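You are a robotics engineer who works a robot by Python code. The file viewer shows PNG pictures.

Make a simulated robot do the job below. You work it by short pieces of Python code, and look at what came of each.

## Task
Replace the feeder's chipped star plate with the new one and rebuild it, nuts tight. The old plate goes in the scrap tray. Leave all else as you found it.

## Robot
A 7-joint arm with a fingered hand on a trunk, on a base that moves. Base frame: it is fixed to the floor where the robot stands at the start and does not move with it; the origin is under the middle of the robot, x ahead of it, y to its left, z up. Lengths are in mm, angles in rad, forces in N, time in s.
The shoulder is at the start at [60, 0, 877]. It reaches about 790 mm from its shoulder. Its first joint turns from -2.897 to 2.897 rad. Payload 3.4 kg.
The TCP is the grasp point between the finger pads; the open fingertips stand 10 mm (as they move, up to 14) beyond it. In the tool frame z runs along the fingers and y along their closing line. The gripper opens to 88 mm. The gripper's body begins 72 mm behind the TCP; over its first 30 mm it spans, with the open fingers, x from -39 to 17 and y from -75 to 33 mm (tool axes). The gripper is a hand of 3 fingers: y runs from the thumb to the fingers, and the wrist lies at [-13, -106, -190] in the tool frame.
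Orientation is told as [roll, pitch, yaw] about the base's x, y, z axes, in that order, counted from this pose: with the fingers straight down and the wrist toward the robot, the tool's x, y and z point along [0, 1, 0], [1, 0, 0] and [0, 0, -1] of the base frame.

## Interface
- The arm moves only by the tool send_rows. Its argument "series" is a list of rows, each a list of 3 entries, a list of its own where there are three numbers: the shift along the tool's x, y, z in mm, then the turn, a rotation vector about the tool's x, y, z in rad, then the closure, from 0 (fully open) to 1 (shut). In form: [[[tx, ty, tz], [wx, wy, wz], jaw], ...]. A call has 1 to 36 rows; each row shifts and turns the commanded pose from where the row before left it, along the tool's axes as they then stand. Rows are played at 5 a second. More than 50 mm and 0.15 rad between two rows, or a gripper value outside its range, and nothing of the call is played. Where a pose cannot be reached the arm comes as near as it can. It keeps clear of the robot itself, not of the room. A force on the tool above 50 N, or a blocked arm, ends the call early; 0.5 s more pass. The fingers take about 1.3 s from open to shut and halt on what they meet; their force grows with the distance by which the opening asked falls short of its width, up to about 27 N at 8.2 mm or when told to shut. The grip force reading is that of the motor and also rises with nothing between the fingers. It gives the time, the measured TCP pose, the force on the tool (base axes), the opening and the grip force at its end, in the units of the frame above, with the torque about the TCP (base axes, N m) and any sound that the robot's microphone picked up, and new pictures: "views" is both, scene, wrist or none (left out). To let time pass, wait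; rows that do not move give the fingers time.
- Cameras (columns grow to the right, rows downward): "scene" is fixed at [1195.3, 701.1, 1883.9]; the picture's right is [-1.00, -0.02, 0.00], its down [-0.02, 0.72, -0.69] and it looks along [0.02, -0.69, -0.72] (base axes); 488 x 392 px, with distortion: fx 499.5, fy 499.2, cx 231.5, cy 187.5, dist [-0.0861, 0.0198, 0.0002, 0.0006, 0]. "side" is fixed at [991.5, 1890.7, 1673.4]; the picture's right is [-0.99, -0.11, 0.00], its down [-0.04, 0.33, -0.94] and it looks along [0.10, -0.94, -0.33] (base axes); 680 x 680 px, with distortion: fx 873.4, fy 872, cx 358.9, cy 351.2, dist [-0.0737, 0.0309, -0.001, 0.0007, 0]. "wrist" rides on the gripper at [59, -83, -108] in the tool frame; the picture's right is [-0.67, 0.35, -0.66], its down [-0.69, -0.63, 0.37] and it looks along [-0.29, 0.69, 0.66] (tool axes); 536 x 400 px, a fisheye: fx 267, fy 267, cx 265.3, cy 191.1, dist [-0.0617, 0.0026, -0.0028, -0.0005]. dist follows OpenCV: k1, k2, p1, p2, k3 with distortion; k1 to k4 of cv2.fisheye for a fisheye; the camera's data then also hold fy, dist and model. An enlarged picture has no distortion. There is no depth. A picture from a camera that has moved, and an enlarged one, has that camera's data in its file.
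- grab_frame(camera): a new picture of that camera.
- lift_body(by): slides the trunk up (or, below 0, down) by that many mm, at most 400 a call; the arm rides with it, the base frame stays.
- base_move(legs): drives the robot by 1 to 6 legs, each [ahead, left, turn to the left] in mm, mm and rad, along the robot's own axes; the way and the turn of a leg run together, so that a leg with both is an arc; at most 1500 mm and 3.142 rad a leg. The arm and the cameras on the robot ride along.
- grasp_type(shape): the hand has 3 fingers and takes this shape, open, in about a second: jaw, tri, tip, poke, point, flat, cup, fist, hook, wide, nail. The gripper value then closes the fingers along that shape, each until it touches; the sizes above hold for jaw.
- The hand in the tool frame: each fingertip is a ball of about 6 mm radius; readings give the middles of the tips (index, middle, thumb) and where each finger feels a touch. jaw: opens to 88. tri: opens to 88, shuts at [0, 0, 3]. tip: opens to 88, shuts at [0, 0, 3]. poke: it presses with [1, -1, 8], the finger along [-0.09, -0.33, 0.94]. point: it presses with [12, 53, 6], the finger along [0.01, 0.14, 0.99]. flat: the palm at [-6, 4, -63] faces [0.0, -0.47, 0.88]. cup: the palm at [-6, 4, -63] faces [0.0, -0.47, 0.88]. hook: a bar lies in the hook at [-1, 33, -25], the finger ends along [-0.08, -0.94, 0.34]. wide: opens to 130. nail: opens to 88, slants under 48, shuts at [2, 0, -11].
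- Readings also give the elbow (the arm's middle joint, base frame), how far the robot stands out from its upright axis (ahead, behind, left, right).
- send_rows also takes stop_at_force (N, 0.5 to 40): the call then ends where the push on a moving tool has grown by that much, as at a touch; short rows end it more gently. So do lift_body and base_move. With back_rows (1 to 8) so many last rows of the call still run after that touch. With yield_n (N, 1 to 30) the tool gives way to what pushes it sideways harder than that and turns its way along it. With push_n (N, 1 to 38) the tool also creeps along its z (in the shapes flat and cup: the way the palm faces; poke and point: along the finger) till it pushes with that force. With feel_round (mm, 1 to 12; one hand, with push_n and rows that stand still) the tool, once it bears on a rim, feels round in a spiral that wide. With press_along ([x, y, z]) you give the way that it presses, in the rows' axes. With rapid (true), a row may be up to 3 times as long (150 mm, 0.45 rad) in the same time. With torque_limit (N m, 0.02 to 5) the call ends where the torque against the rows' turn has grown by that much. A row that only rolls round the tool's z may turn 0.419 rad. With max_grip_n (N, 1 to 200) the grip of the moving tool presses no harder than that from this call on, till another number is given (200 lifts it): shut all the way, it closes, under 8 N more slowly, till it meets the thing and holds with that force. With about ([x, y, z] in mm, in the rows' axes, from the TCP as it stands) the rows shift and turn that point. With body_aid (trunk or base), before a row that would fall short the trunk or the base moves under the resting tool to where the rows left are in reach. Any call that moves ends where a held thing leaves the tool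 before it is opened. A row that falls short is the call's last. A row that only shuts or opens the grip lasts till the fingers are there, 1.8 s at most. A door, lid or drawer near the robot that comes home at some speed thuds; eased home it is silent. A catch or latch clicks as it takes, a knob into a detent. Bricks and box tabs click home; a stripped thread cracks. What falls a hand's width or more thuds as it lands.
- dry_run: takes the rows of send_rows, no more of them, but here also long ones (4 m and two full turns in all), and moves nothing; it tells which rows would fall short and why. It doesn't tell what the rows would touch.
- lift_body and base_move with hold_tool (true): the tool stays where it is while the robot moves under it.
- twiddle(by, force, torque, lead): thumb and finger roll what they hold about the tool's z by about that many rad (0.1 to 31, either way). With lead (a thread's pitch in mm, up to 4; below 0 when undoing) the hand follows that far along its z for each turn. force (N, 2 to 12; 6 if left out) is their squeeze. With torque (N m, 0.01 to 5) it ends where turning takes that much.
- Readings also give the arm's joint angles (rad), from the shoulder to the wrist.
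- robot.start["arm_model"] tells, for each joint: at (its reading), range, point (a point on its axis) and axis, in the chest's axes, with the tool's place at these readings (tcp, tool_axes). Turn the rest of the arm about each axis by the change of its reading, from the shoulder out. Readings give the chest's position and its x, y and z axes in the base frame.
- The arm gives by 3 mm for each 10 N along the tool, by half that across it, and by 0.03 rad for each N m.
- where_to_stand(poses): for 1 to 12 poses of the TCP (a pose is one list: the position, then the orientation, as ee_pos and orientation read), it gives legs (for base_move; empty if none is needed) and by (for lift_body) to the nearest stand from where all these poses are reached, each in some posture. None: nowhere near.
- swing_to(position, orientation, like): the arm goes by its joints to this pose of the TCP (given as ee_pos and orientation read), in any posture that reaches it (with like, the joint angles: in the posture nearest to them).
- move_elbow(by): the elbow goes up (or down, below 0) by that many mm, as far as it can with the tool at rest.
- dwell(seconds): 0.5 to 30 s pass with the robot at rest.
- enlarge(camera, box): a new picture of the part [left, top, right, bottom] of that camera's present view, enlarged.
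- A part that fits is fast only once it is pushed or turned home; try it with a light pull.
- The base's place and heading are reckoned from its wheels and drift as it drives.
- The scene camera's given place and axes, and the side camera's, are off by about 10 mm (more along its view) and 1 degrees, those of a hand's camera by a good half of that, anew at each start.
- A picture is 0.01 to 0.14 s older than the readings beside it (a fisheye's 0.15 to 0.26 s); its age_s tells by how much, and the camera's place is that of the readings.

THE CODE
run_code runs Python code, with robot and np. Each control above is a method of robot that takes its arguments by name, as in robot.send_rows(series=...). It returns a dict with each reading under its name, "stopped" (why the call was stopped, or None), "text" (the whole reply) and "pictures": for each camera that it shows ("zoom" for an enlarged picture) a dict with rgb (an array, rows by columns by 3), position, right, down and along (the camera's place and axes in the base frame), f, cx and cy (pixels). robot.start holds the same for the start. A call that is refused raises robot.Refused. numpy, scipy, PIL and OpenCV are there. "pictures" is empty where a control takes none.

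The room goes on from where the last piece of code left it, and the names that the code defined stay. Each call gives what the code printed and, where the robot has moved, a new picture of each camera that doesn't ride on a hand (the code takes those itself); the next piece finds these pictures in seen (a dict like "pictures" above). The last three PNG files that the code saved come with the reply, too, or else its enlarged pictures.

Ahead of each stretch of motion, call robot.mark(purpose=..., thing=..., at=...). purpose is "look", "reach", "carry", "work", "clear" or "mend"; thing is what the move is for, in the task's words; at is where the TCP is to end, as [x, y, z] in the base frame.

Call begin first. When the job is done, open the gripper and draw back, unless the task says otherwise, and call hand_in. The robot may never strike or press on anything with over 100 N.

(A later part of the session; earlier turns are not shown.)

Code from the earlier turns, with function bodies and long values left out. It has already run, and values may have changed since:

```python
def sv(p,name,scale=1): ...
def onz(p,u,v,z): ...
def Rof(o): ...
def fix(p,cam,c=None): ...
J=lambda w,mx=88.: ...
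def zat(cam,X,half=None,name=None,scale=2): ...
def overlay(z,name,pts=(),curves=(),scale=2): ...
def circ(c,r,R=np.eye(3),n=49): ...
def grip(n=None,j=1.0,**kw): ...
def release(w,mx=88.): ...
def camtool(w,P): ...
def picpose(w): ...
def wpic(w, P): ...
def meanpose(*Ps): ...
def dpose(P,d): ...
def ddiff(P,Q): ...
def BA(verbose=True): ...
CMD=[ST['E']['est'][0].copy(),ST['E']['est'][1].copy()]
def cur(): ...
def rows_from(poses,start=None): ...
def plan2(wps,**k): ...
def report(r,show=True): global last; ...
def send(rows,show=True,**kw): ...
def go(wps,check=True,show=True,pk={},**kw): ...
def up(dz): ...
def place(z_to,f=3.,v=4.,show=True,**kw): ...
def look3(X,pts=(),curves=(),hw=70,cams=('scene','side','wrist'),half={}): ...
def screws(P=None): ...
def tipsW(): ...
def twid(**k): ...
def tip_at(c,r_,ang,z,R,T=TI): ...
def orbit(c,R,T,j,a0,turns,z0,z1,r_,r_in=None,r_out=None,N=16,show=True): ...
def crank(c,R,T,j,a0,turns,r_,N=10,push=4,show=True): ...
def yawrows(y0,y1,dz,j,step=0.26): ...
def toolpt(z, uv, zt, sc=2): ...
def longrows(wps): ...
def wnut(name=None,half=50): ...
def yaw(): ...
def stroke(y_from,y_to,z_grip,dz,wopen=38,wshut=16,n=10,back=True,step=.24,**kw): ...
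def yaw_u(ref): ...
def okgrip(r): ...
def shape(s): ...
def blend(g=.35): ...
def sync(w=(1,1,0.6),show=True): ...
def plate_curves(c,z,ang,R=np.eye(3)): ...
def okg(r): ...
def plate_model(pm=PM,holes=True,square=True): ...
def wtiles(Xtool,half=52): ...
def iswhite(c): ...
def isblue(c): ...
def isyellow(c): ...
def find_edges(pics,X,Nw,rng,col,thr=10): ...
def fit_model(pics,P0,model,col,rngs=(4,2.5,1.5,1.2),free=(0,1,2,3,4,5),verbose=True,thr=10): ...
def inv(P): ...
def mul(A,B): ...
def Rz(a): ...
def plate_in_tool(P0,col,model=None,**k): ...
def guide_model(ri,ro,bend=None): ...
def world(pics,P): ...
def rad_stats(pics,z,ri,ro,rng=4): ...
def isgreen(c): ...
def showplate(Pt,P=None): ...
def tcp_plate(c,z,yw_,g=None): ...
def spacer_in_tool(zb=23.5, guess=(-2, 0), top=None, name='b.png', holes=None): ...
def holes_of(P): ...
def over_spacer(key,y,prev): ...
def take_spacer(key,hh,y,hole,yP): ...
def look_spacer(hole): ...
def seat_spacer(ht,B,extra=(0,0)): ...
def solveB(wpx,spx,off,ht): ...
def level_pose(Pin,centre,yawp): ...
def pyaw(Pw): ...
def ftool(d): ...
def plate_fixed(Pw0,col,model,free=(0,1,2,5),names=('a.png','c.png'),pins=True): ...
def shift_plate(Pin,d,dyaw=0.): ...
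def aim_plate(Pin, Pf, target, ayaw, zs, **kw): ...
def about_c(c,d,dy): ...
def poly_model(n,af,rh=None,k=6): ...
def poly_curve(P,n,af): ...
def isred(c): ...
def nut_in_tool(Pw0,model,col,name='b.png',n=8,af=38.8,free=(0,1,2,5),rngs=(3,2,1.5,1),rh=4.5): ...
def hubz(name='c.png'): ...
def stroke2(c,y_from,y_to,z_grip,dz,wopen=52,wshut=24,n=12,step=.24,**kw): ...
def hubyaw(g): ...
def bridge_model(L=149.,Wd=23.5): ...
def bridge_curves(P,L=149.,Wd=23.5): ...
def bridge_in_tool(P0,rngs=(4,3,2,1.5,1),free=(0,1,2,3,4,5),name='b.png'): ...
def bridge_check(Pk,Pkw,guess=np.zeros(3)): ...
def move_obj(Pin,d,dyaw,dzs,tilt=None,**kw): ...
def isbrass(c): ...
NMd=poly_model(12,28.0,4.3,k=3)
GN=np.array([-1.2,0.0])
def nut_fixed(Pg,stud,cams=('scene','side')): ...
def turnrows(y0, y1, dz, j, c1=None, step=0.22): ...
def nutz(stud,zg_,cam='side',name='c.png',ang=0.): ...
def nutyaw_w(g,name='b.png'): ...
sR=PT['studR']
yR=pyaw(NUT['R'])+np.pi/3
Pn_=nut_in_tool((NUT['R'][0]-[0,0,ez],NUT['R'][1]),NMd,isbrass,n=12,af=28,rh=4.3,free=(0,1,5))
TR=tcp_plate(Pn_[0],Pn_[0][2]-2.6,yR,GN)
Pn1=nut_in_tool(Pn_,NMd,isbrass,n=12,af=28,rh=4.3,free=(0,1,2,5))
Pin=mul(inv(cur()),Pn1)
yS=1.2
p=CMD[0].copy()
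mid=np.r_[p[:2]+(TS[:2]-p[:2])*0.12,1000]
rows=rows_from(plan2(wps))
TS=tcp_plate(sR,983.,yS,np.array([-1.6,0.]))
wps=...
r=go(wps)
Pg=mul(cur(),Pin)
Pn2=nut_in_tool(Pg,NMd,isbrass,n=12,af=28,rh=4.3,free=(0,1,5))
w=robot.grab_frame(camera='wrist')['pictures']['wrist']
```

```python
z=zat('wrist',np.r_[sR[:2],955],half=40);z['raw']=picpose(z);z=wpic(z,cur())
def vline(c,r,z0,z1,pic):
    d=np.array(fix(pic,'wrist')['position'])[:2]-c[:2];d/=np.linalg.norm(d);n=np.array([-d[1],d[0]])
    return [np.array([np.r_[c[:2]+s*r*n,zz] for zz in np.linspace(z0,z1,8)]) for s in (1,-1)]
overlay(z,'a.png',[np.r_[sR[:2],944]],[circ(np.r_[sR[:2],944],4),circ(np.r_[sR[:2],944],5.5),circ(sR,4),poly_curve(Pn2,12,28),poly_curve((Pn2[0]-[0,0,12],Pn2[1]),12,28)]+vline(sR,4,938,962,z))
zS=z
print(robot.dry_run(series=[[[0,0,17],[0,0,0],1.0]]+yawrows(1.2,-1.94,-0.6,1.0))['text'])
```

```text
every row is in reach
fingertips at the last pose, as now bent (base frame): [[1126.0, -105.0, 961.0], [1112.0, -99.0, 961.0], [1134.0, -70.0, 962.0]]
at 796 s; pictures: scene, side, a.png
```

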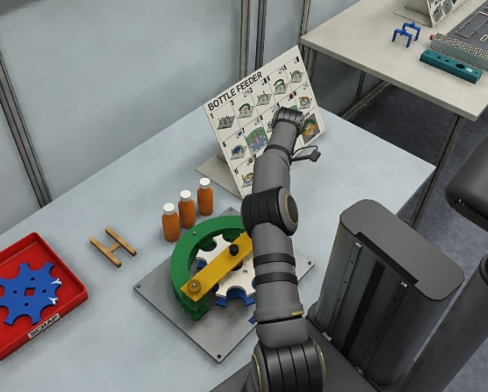

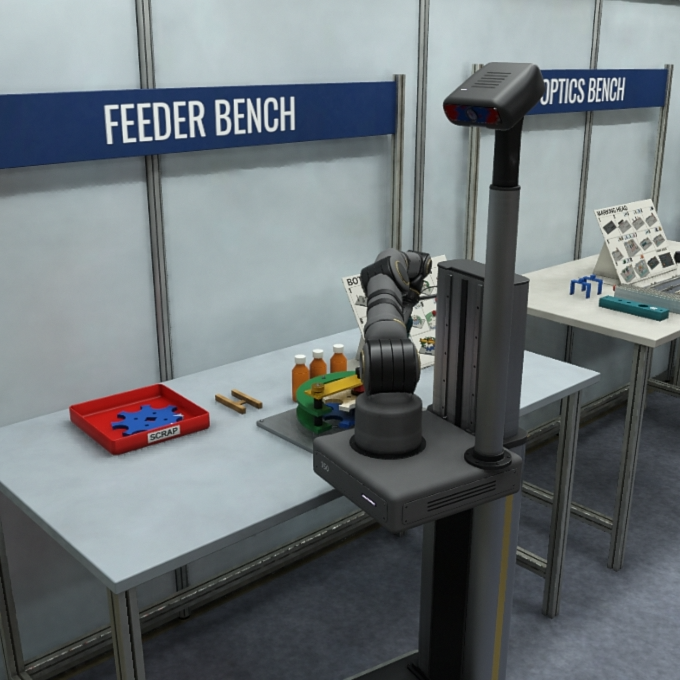

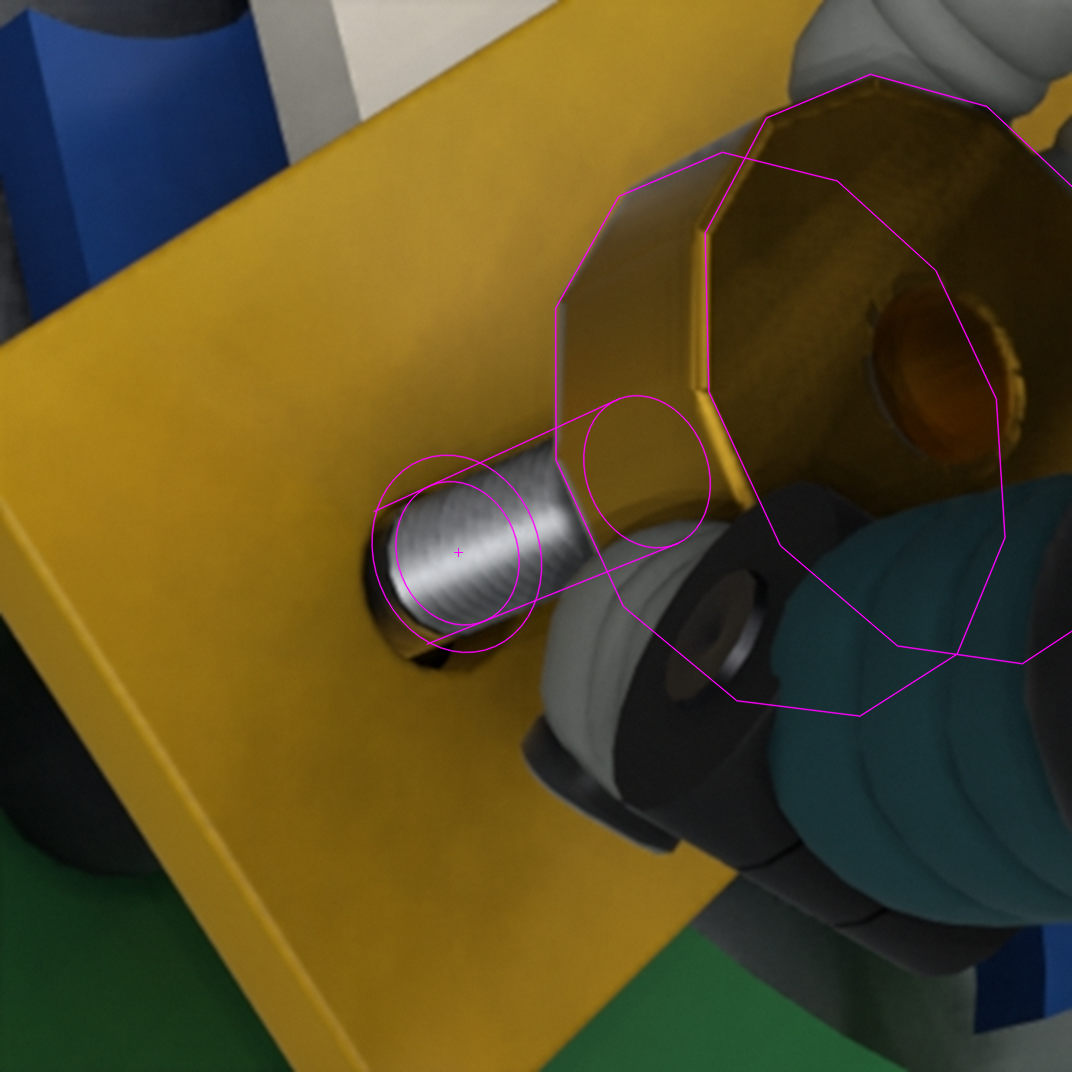

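```python
zz=fix(zS,'wrist')
S=onz(zz,(449+.5)/2-.5,(569+.5)/2-.5,944.);print('stud from hole',S, 'sR',sR)
gin=np.array([-1.9,0.1,-3.0]);c=cur();print('nut',c[0]+c[1]@gin,'tcp',c[0])
Sx=(S[:2]*0.6+sR[:2]*0.4)
T1=tcp_plate(Sx,977.,yS,gin[:2]);print(T1,T1-c[0])
```

```text
stud from hole [1128.16  -90.06  944.  ] sR [1128.51  -88.97  961.88]
nut [1129.24  -89.3   984.7 ] tcp [1127.44  -88.7   981.7 ]
[1126.49  -89.03  977.  ] [-0.95 -0.33 -4.7 ]
at 796 s; pictures: none, as the robot has not moved
```

```python
R_=Rof([0,0,yS])
poses=[(T1+[0,0,0.5],R_,1.0)]+[(np.r_[T1[:2],zq],R_,1.0) for zq in (974,971,968,965.5,963.5,962,960.5)]
r=send(rows_from(poses),stop_at_force=3)
print(r['text'])
Pn3=nut_in_tool(mul(cur(),(np.array([-2.6,1.09,-1.81]),inv(cur())[1]@Pn2[1])),NMd,isbrass,n=12,af=28,rh=4.3,free=(0,1,5))
```

```text
t 798.8 cmd [1126.49  -89.03  963.7 ] read-cmd [ 1.01  0.33 -0.  ] [ 2. -3. -2.] F [1.9, 0.0, -0.7] M [0.04, -0.05, -0.03] w 22.5 gf 9.5
    touch: [[3.9, 12.9, 3.0], [-7.2, 13.7, 2.6], [0.4, -14.6, 1.6]] | stopped in row 8: the force on the tool changed by as much as was asked; the commanded pose now lies on the row's line, as far along as the tool got
time: 798.8
ee_pos: [1127.5, -88.7, 963.7]
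orientation: [-0.002, -0.003, 1.198]
ft_force: [1.9, 0.0, -0.7]
moment: [0.04, -0.05, -0.03]
gripper_width: 22.5
gripper_force: 9.5
shape: jaw
fingertips: [[4.7, 15.4, 3.1], [-10.0, 16.5, 2.9], [-1.3, -18.4, 1.9]]
touch: [[3.9, 12.9, 3.0], [-7.2, 13.7, 2.6], [0.4, -14.6, 1.6]]
joint angles: [2.051, 1.068, -0.55, 0.869, -2.543, -1.95, 0.166]
elbow: [1148.3, 111.1, 1203.4]
joints allow a turn about the tool's z of: [3.316, -3.142]
trunk travel left (down, up): [-576.0, 14.0]
robot x, y, heading: [1070.6, 316.5, 0.691]
stands out: [272.0, 363.0, 280.0, 466.0]
chest position: [1068.9, 314.6, 1105.0]
chest axes: [[0.7698, 0.6383, 0.0014], [-0.6383, 0.7698, 0.0004], [-0.0008, -0.0012, 1.0]]
stopped in row 8: the force on the tool changed by as much as was asked; the commanded pose now lies on the row's line, as far along as the tool got
fit n 12 med|r| 0.207 inl 0.67
nut world [1129.71  -88.72  965.51] yaw 0.206 in tool [-2.88  1.45 -1.81] tilt [-0.13 -0.1 ]
at 799 s; pictures: scene, side, b.png
```

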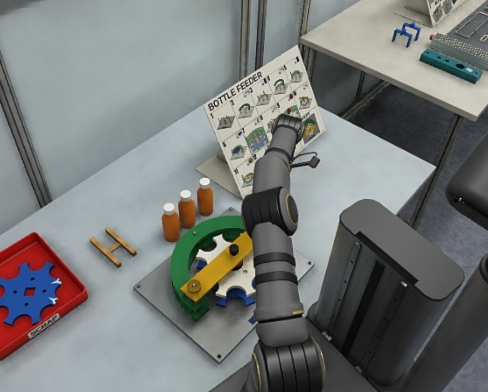

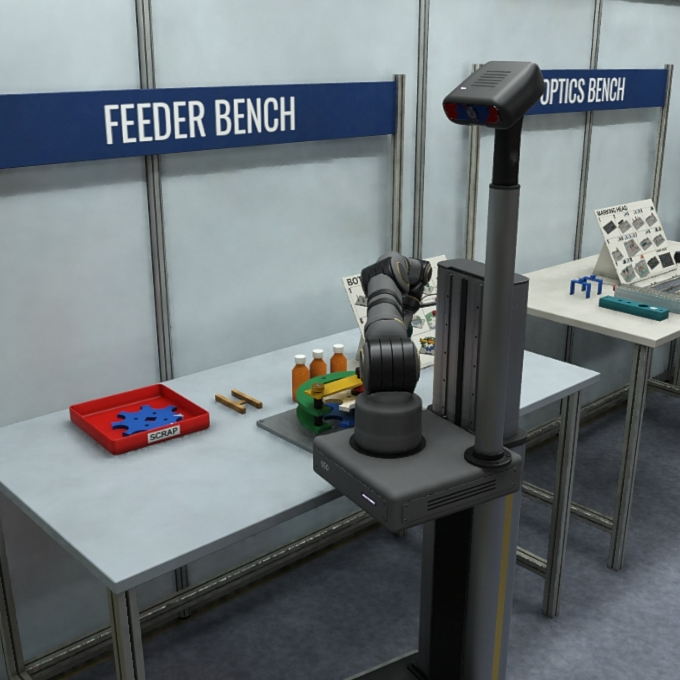

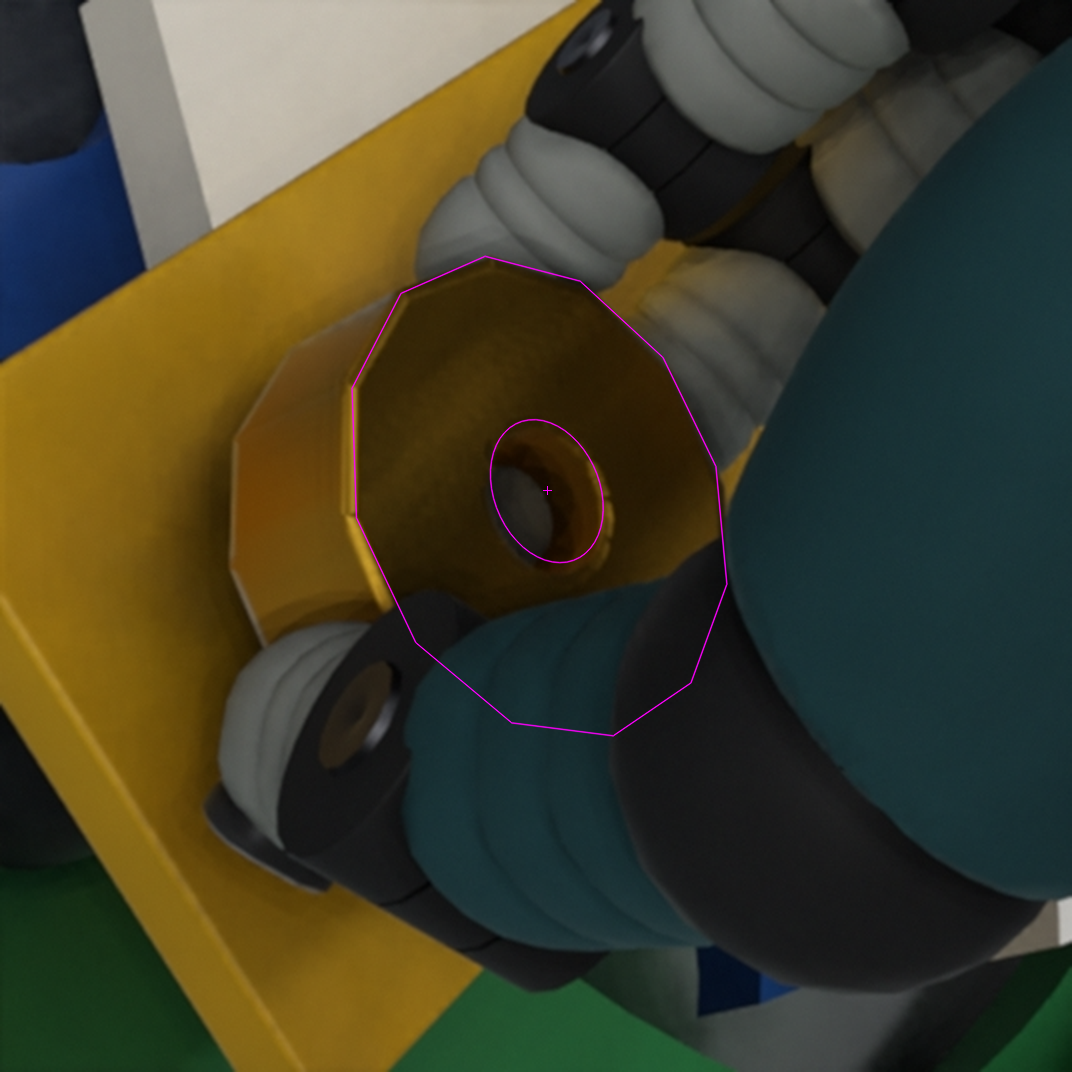

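```python
cR=np.array([1128.8,-89.0])
robot.mark(purpose='work',thing='screw the second brass nut onto the right stud',at=[1128.8,-89.0,958.0])
rows=turnrows(1.2,-1.94,-0.6,1.0,c1=tcp_plate(cR,0,-1.94,np.array([-1.2,0])))
d=robot.dry_run(series=rows);print(d['text'])
if 'every row is in reach' in d['text']:
    r=send(rows,push_n=2.5,torque_limit=0.2)
    print(r['text'])
    Pn4=nut_in_tool(mul(cur(),(np.array([-2.6,1.09,-1.81]),Rof([0,0,1.2]).T@Pn2[1])),NMd,isbrass,n=12,af=28,rh=4.3,free=(0,1,5))
    print(robot.dry_run(series=yawrows(-1.94,1.2,0,J(42),step=.32)+yawrows(1.2,-1.94,-.6,J(42)))['text'])
```

```text
every row is in reach
fingertips at the last pose, as now bent (base frame): [[1128.0, -106.0, 961.0], [1114.0, -101.0, 961.0], [1135.0, -71.0, 962.0]]
t 802.5 cmd [1129.92  -89.43  962.  ] read-cmd [ 0.78 -1.07  0.  ] [-7. -3.  4.] F [1.2, -1.6, 1.6] M [0.0, 0.02, 0.01] w 22.5 gf 9.6
    touch: [[5.1, 13.9, 2.6], [-9.0, 13.0, 3.2], [-0.1, -14.4, 1.9]]
time: 802.5
ee_pos: [1130.7, -90.5, 962.0]
orientation: [0.005, -0.006, -1.936]
ft_force: [1.2, -1.6, 1.6]
moment: [0.0, 0.02, 0.01]
gripper_width: 22.5
gripper_force: 9.6
shape: jaw
fingertips: [[5.6, 16.9, 2.9], [-9.9, 16.4, 3.0], [0.0, -18.3, 3.0]]
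touch: [[5.1, 13.9, 2.6], [-9.0, 13.0, 3.2], [-0.1, -14.4, 1.9]]
joint angles: [1.005, 0.728, -1.333, 2.112, -1.998, -0.396, 2.74]
elbow: [1276.7, 266.5, 1296.0]
joints allow a turn about the tool's z of: [0.175, -6.283]
trunk travel left (down, up): [-576.0, 14.0]
robot x, y, heading: [1070.6, 316.5, 0.691]
stands out: [272.0, 274.0, 280.0, 383.0]
chest position: [1069.1, 315.1, 1105.0]
chest axes: [[0.7698, 0.6383, 0.001], [-0.6383, 0.7698, 0.0003], [-0.0006, -0.0008, 1.0]]
fit n 30 med|r| 0.145 inl 0.6
nut world [1127.48  -90.82  963.81] yaw -2.906 in tool [-1.77  2.17 -1.81] tilt [0.13 0.11]
every row is in reach
fingertips at the last pose, as now bent (base frame): [[1129.0, -107.0, 958.0], [1115.0, -100.0, 958.0], [1136.0, -72.0, 959.0]]
at 802 s; pictures: scene, side, b.png
```

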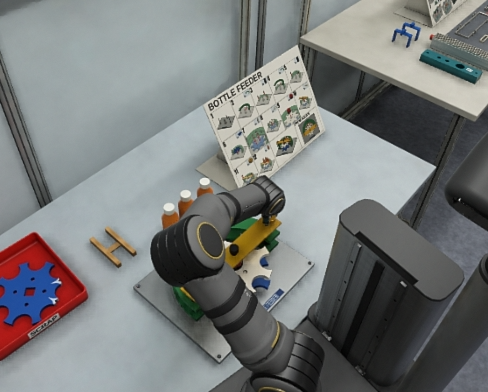

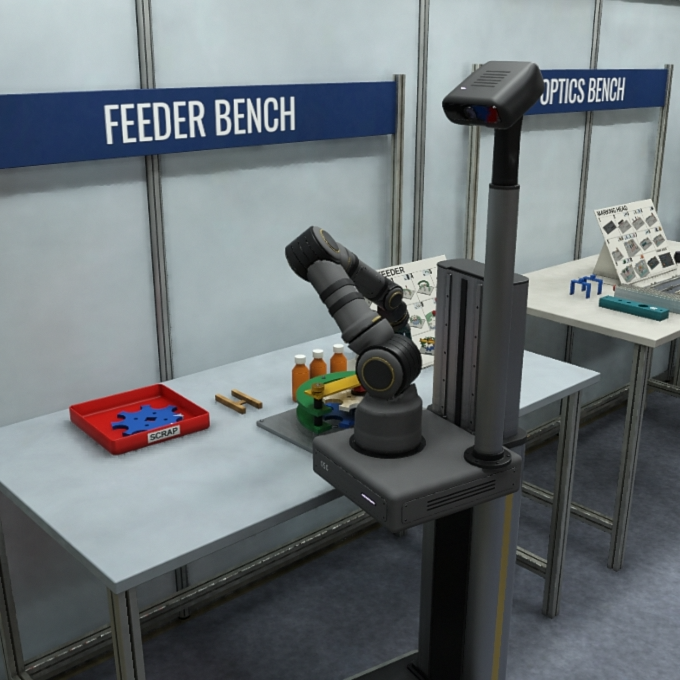

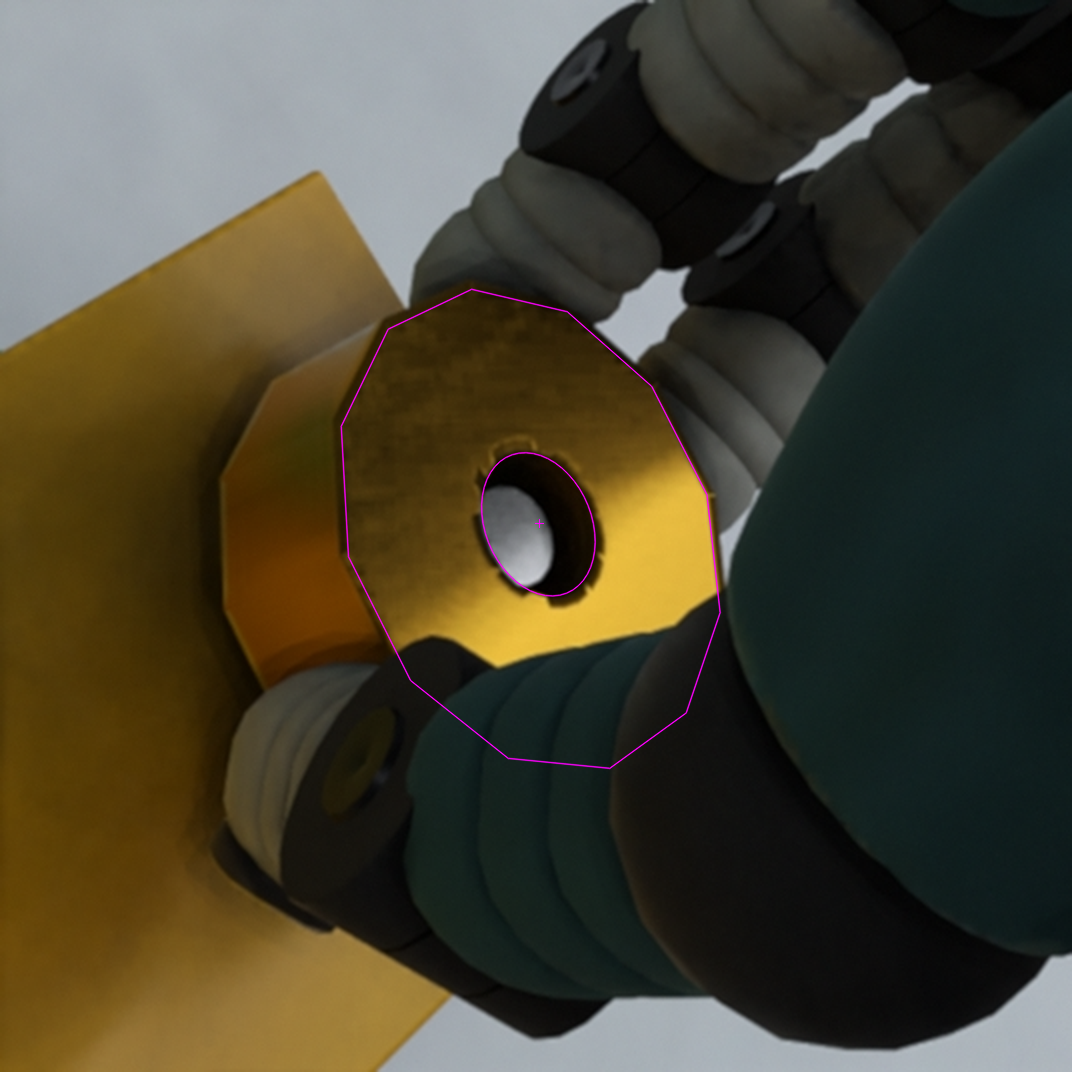

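```python
cR=np.array([1129.3,-89.4])
def strokeR(k,hi=1.2,lo=-1.94,tl=0.12):
    y0=yaw_u(lo)
    d=robot.dry_run(series=yawrows(y0,hi,0,J(42),step=.32)+yawrows(hi,lo,-.6,J(42),step=.24))
    if 'every row is in reach' not in d['text']: print(d['text']);return None
    zg=965.3-0.625*(k-1)-2.5
    return stroke2(cR,hi,lo,zg,-0.625,wopen=42,wshut=14,n=10,torque_limit=tl)
for k in (2,3):
    r=strokeR(k)
    if r is None or r['stopped']: break
    print(r['joint angles'],r.get('touch'))
Pn4=nut_in_tool(mul(cur(),(np.array([-1.8,2.,-1.81]),cur()[1].T@Pn4[1])),NMd,isbrass,n=12,af=28,rh=4.3,free=(0,1,5))
z=zat('scene',sR+[0,0,-3],half=16,name='a.png',scale=1)
```

```text
t 810.9 z 961.5 yaw -1.94 e [-1.2   0.1  -1.05] F [-0.4, 1.2, -0.6] M 0.02 w 24.0 gf 10.0 elb 1202.0 1293.6 trunk 14.0 
[1.007, 0.728, -1.335, 2.11, -2.014, -0.401, 2.754] [[4.3, 15.3, 3.0], [-6.7, 12.4, 3.1], [0.5, -12.1, 2.0]]
t 819.3 z 960.9 yaw -1.94 e [-0.3   1.2   1.28] F [-0.2, -0.8, 0.4] M 0.03 w 23.0 gf 9.9 elb 1205.4 1299.5 trunk 14.0 
[1.012, 0.7, -1.321, 2.114, -2.044, -0.38, 2.768] [[3.5, 13.4, 3.7], [-7.4, 13.0, 2.0], [1.3, -13.1, 2.6]]
fit n 31 med|r| 0.29 inl 0.55
nut world [1128.39  -91.05  962.73] yaw -2.922 in tool [-0.26  1.87 -1.81] tilt [0.13 0.1 ]
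at 819 s; pictures: scene, side, b.png, a.png
```

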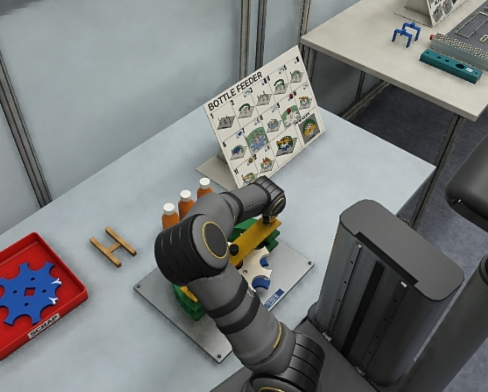

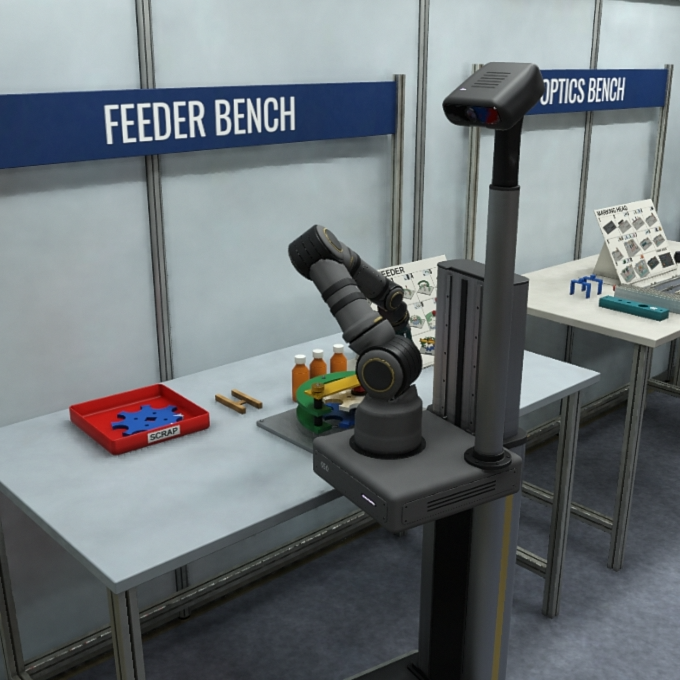

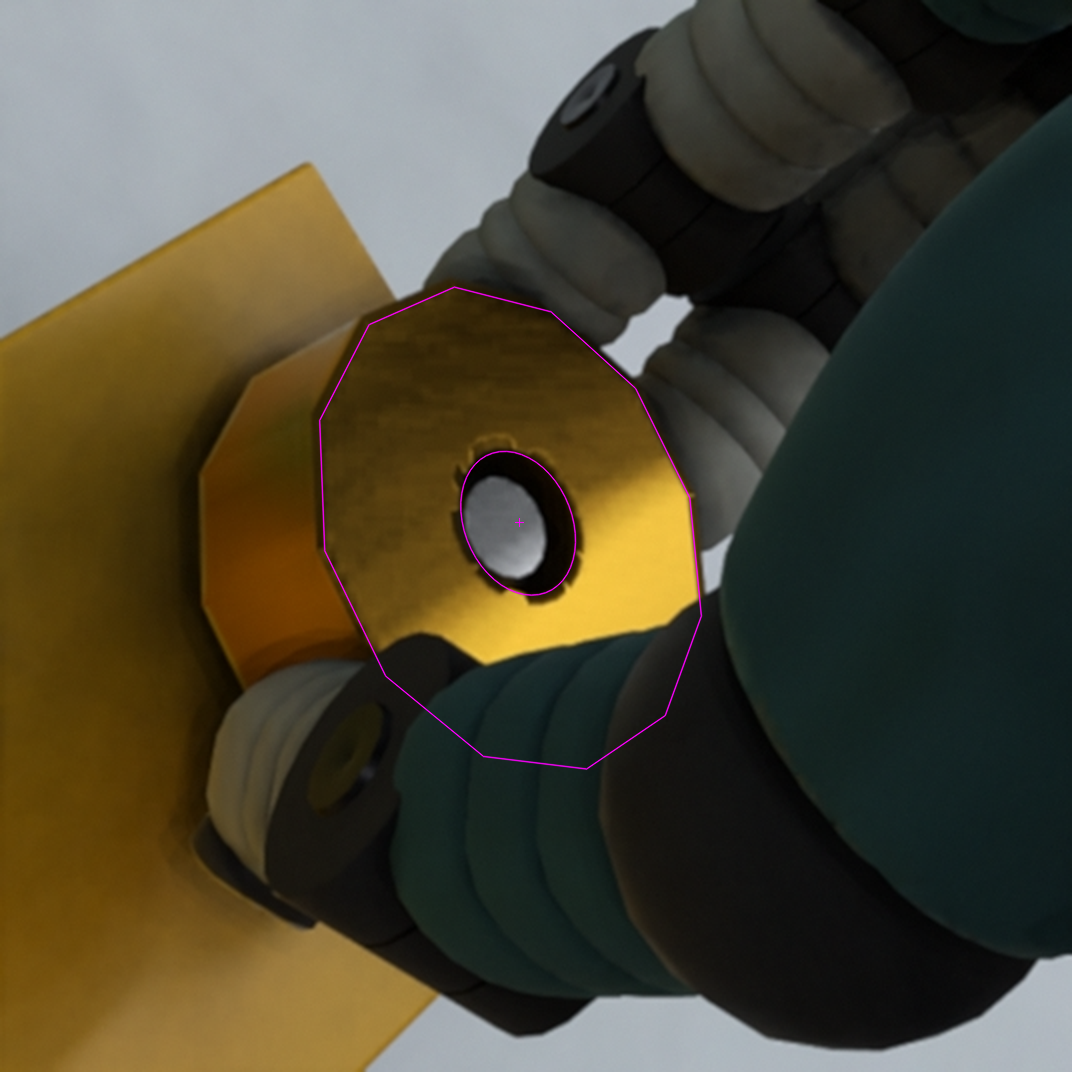

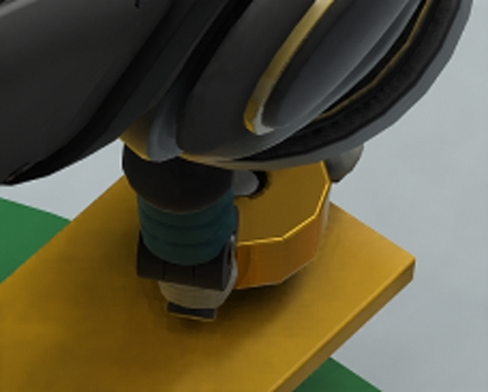

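```python
for k in (4,5,6,7,8):
    r=strokeR(k,tl=0.11)
    if r is None or r['stopped']: break
    print(k,r['joint angles'],r.get('touch'))
Pn4=nut_in_tool(mul(cur(),(np.array([-1.,2.,-1.81]),Rof([0,0,-1.94]).T@Pn4[1])),NMd,isbrass,n=12,af=28,rh=4.3,free=(0,1,5))
z=zat('scene',sR+[0,0,-3],half=16,name='a.png',scale=1)
```

```text
t 827.6 z 960.3 yaw -1.94 e [-1.   0.5  0.1] F [-0.7, -2.2, 0.0] M 0.04 w 20.4 gf 9.7 elb 1205.6 1300.7 trunk 14.0 
4 [1.023, 0.684, -1.304, 2.112, -2.08, -0.363, 2.798] [[3.8, 14.0, 4.3], [-7.1, 12.8, 3.2], [1.5, -13.9, 1.7]]
t 835.9 z 959.7 yaw -1.94 e [-0.5   1.8   0.33] F [-0.7, 0.6, 0.2] M 0.03 w 23.0 gf 10.2 elb 1200.9 1298.8 trunk 14.0 
5 [1.033, 0.668, -1.292, 2.114, -2.087, -0.356, 2.793] [[3.8, 14.0, 3.1], [-6.9, 13.5, 2.6], [1.0, -12.8, 1.9]]
t 844.4 z 959.0 yaw -1.94 e [-0.7   0.   -0.95] F [-0.7, 1.3, 0.1] M 0.07 w 23.5 gf 9.8 elb 1204.7 1302.4 trunk 14.0 
6 [1.035, 0.674, -1.286, 2.11, -2.101, -0.353, 2.808] [[5.0, 14.1, 2.8], [-7.0, 12.6, 2.0], [0.7, -13.1, 2.2]]
t 852.8 z 958.4 yaw -1.94 e [0.1  0.2  0.48] F [0.2, 0.3, -0.1] M 0.02 w 23.9 gf 10.3 elb 1202.7 1300.8 trunk 14.0 
7 [1.037, 0.677, -1.286, 2.11, -2.087, -0.356, 2.798] [[4.5, 14.6, 3.8], [-7.6, 12.9, 2.0], [1.3, -13.9, 2.0]]
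t 861.1 cmd [1129.3   -89.4   957.82] read-cmd [-1.6  -0.1   0.38] [  3. -16.   0.] F [0.2, -2.7, 0.6] M [-0.01, 0.0, 0.13] w 19.9 gf 9.7
    touch: [[4.5, 14.1, 3.7], [-7.7, 12.2, 3.6], [1.0, -13.7, 2.4]] | stopped in row 16: the torque grew by the amount asked; the commanded pose is now the measured one
t 861.1 z 957.8 yaw -1.82 e [-1.6  -0.1   0.38] F [0.2, -2.7, 0.6] M 0.13 w 19.9 gf 9.7 elb 1204.0 1321.9 trunk 14.0 
fit n 34 med|r| 0.262 inl 0.56
nut world [1129.02  -90.56  959.63] yaw -2.698 in tool [ 0.01  1.2  -1.81] tilt [0.11 0.13]
at 861 s; pictures: scene, side, b.png, a.png
```

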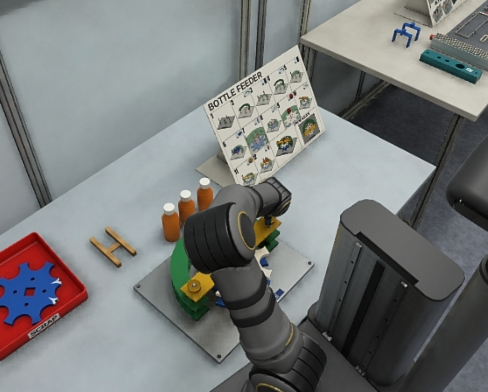

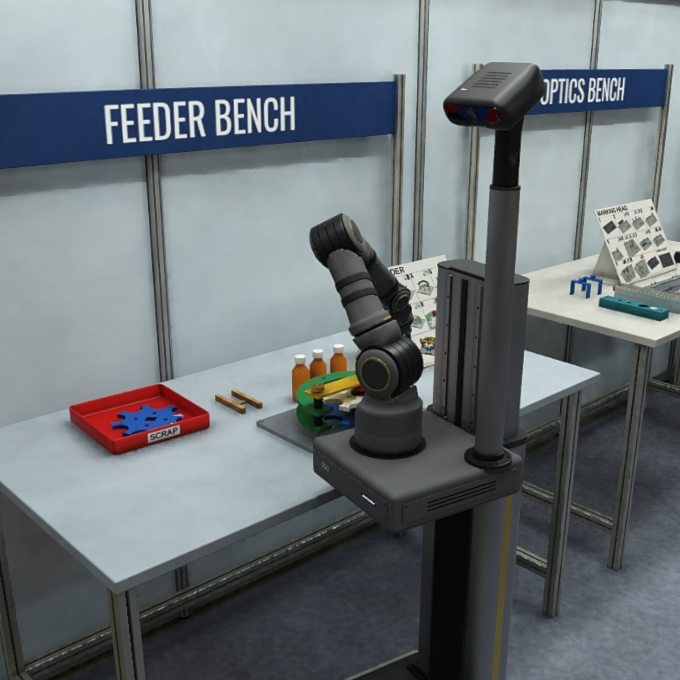

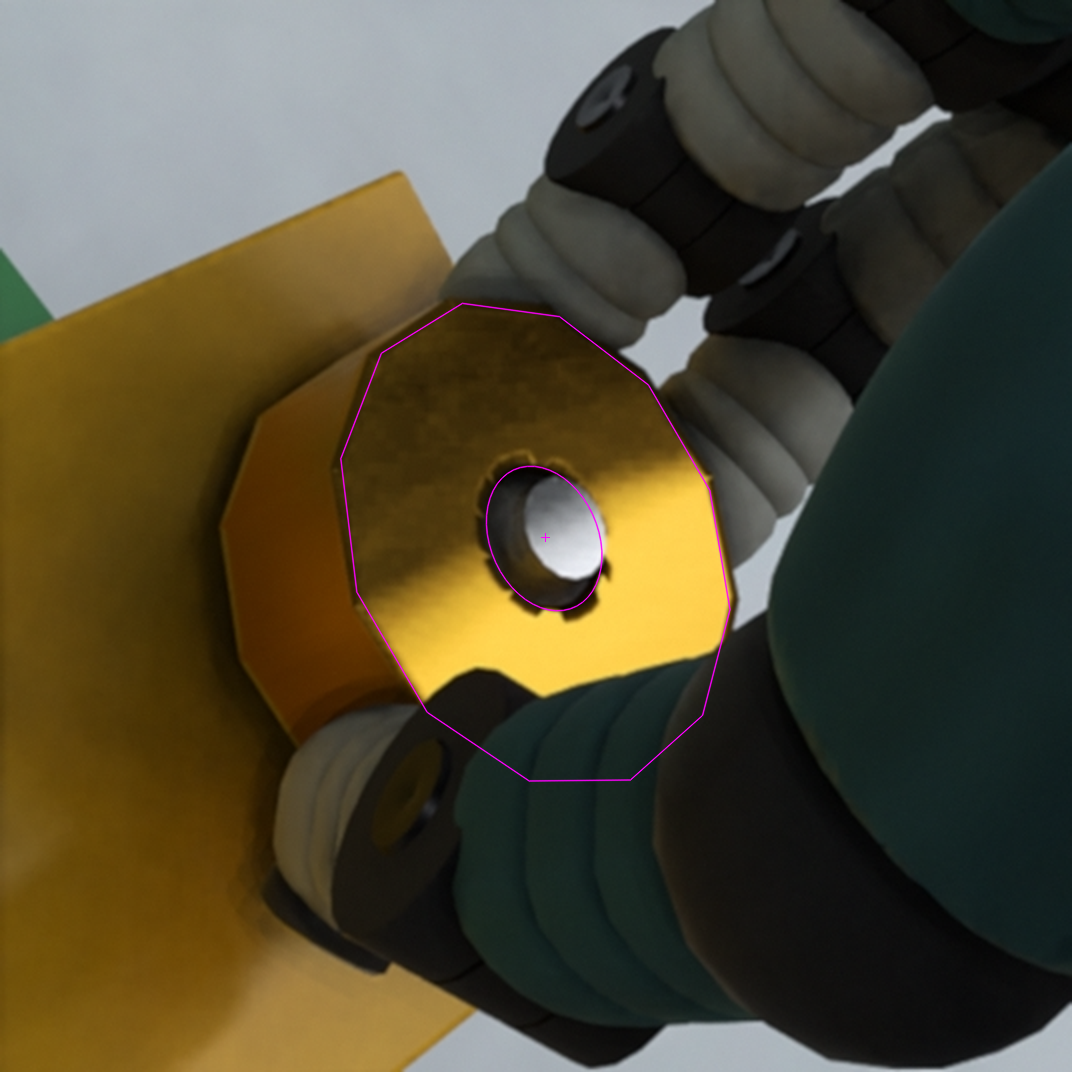

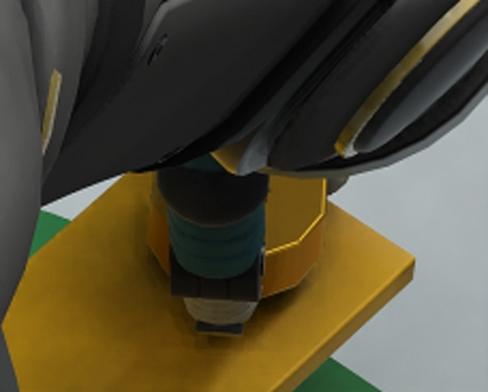

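```python
sync()
r=release(42)
y1=-2.698+4*np.pi/6
c=np.array([1128.9,-89.5])
TT=tcp_plate(c,957.0,y1,np.array([-1.2,0]));print(TT,y1)
r=go([(TT,y1,J(42))],pk=dict(w=1.2)) if False else go([(TT,y1,J(42))])
sync()
Pn5=nut_in_tool((np.r_[c,960.3],Rz(-2.698)),NMd,isbrass,n=12,af=28,rh=4.3,free=(0,1,5))
print(r['joint angles'])
```

```text
sync [ -1.6   -0.1    0.38   3.16 -16.25   0.28] [ -1.12   0.85   0.78   3.68 -14.98  -0.87]
[1129.58  -88.51  957.  ] -0.6036048976068047
t 865.7 cmd [1129.58  -88.51  957.  ] read-cmd [0.32 0.21 0.6 ] [ 3.  4. 10.] F [0.4, 0.7, 0.8] M [0.01, 0.02, -0.02] w 41.9 gf 0.2
sync [0.32 0.21 0.6  2.82 4.13 9.6 ] [ 0.15  1.52 -0.21  4.96  3.8   7.19]
fit n 45 med|r| 0.18 inl 0.76
nut world [1129.85  -89.93  960.3 ] yaw -2.689 in tool [-1.67  1.23 -3.16] tilt [0. 0.]
[1.916, 0.529, -0.653, 1.836, -1.958, -0.998, 1.206]
at 866 s; pictures: scene, side, b.png
```

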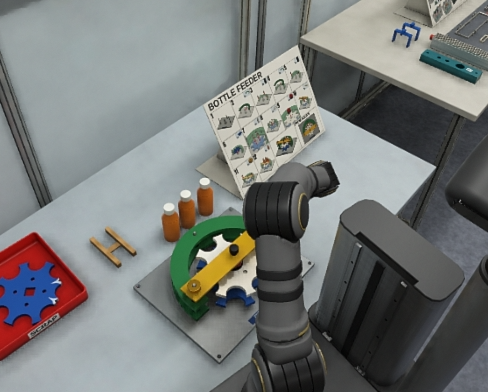

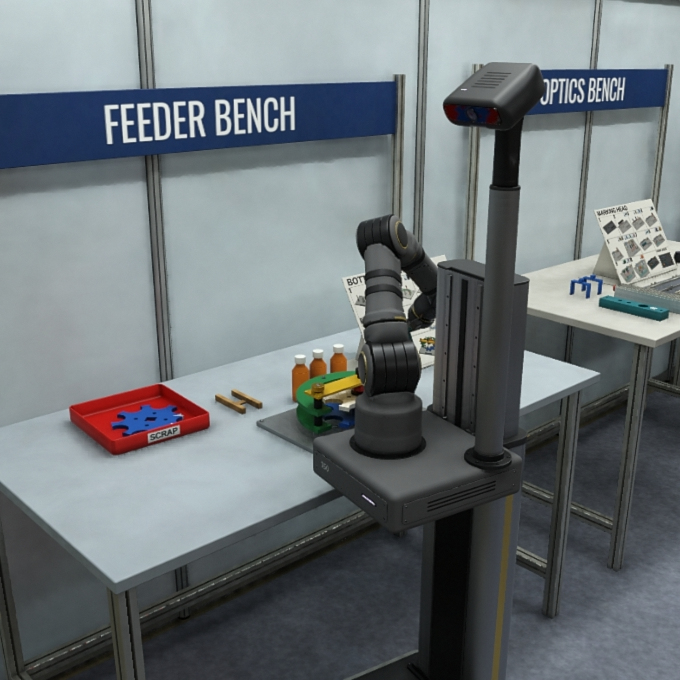

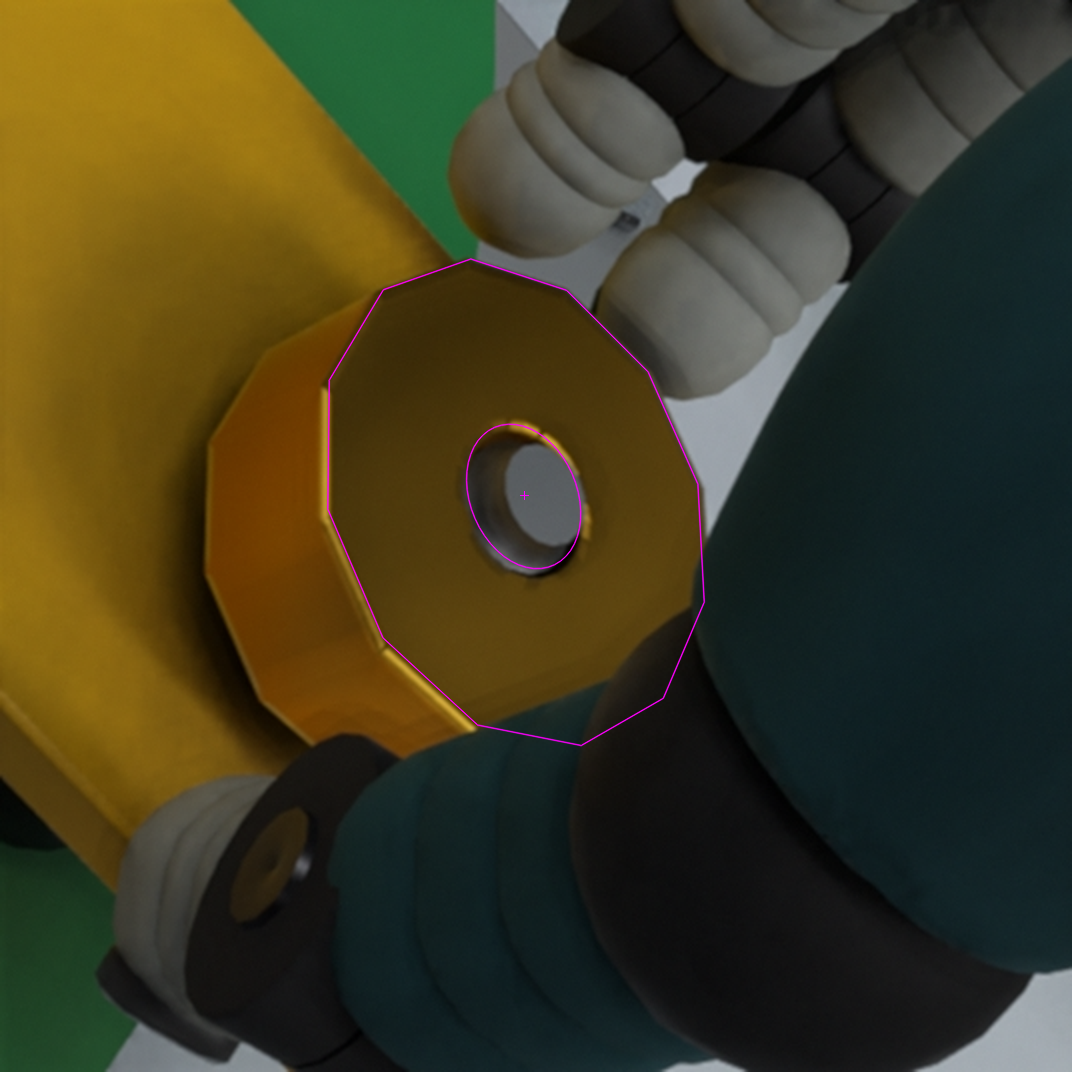

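```python
r=grip(21)
def tight(a,step=0.04,tl=0.4):
    n=int(round(a/step))
    rows=[[[0,0,0],[0,0,step],1.0]]*n+[[[0,0,0],[0,0,0],1.0]]*2
    r=send(rows,torque_limit=tl,about=[-1.2,0,0]) if False else send(rows,torque_limit=tl)
    print('   tips',r['fingertips'],'yaw',r['orientation'][2]);return r
r=tight(0.36)
Pn6=nut_in_tool((Pn5[0],Rz(-2.80)),NMd,isbrass,n=12,af=28,rh=4.3,free=(0,1,5))
```

```text
t 867.1 cmd [1129.76  -87.85  957.15] read-cmd [ 0.54 -0.75  0.45] [1. 1. 3.] F [1.3, 0.7, 0.8] M [-0.01, -0.04, 0.0] w 21.6 gf 18.3
    mean force: [0.83, -0.16, 0.22] | touch: [[3.0, 13.4, 3.1], [-8.0, 12.1, 3.3], [-1.1, -13.3, 1.9]]
   tips [[5.1, 15.3, 3.6], [-9.4, 17.3, 3.4], [-0.2, -18.3, 1.3]]
t 870.7 cmd [1129.76  -87.85  957.15] read-cmd [ 2.04  1.05 -0.55] [-2. -6. 15.] F [4.4, 0.3, 0.0] M [0.0, -0.03, 0.33] w 18.5 gf 20.6
    mean force: [5.2, 1.1, 0.22] | touch: [[3.1, 12.9, 3.6], [-8.9, 14.0, 3.3], [-2.3, -14.1, 1.7]]
   tips [[5.7, 14.3, 4.5], [-8.8, 18.2, 2.7], [-1.4, -17.1, 1.7]] yaw -0.942
fit n 32 med|r| 0.181 inl 0.72
nut world [1126.72  -90.9   960.3 ] yaw -2.882 in tool [-4.25  0.73 -3.15] tilt [0. 0.]
at 871 s; pictures: scene, side, b.png
```

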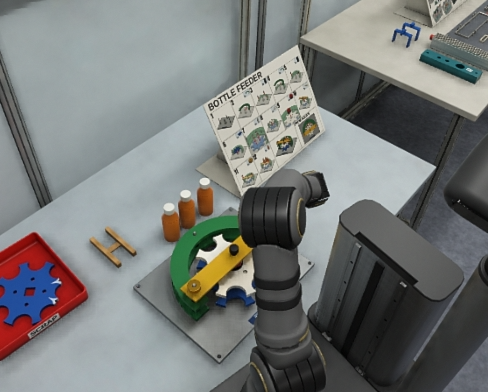

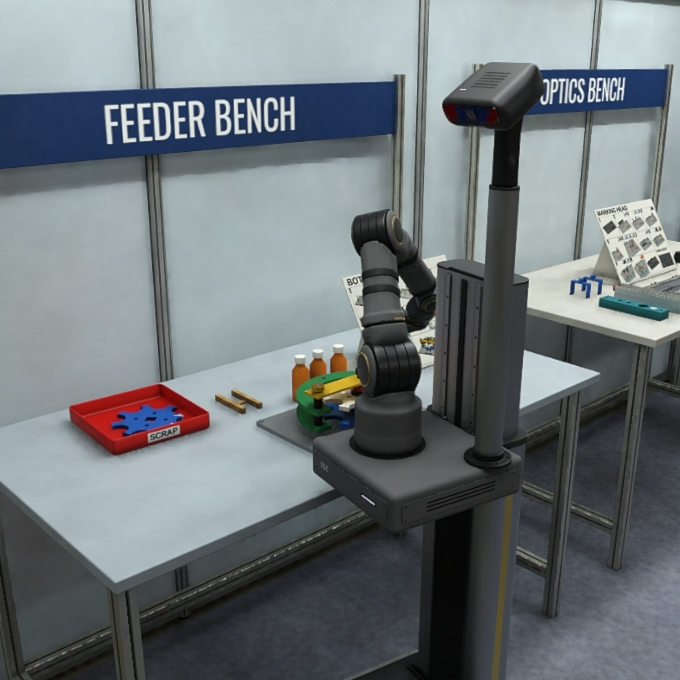

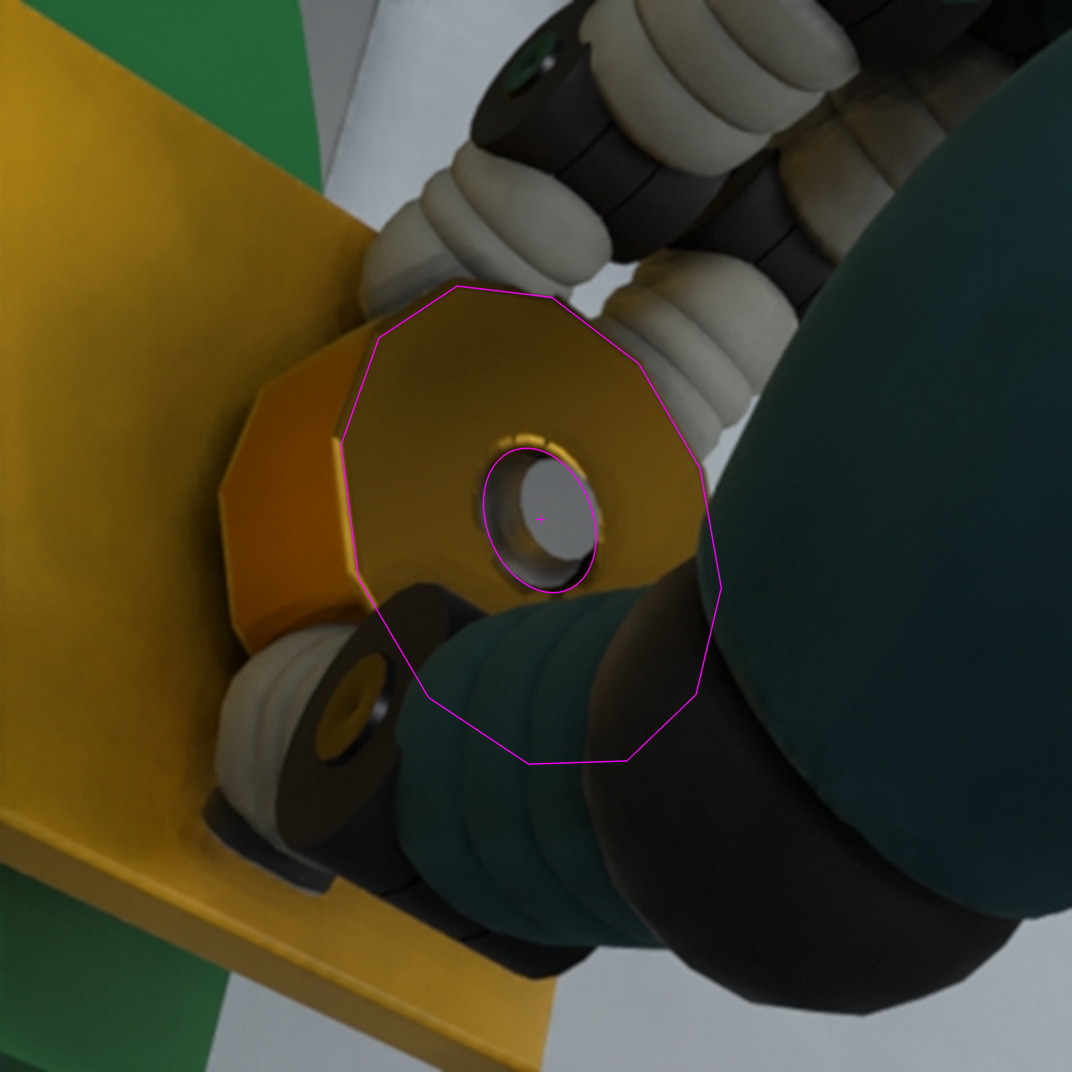

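```python
rows=[[[-0.8,0,0],[0,0,0.03],1.0]]*3+[[[0,0,0],[0,0,0],1.0]]*2
r=send(rows,torque_limit=0.12);print(r['fingertips'],r['orientation'])
Pn7=nut_in_tool((Pn6[0],Rz(-2.93)),NMd,isbrass,n=12,af=28,rh=4.3,free=(0,1,5))
```

```text
t 872.1 cmd [1127.76  -89.17  957.15] read-cmd [ 3.14  1.67 -0.45] [-3. -4. 20.] F [8.0, 2.4, 0.5] M [-0.01, -0.08, 0.31] w 18.5 gf 21.2
    mean force: [7.46, 2.94, -0.37] | touch: [[3.1, 13.1, 4.0], [-9.2, 14.0, 2.2], [-0.1, -13.7, 2.2]]
[[6.3, 15.1, 4.1], [-10.6, 17.1, 2.6], [-0.2, -16.3, 1.5]] [0.001, -0.001, -1.027]
fit n 30 med|r| 0.149 inl 0.7
nut world [1125.12  -91.1   960.3 ] yaw -3.013 in tool [-3.25  0.34 -3.14] tilt [0. 0.]
at 872 s; pictures: scene, side, b.png
```

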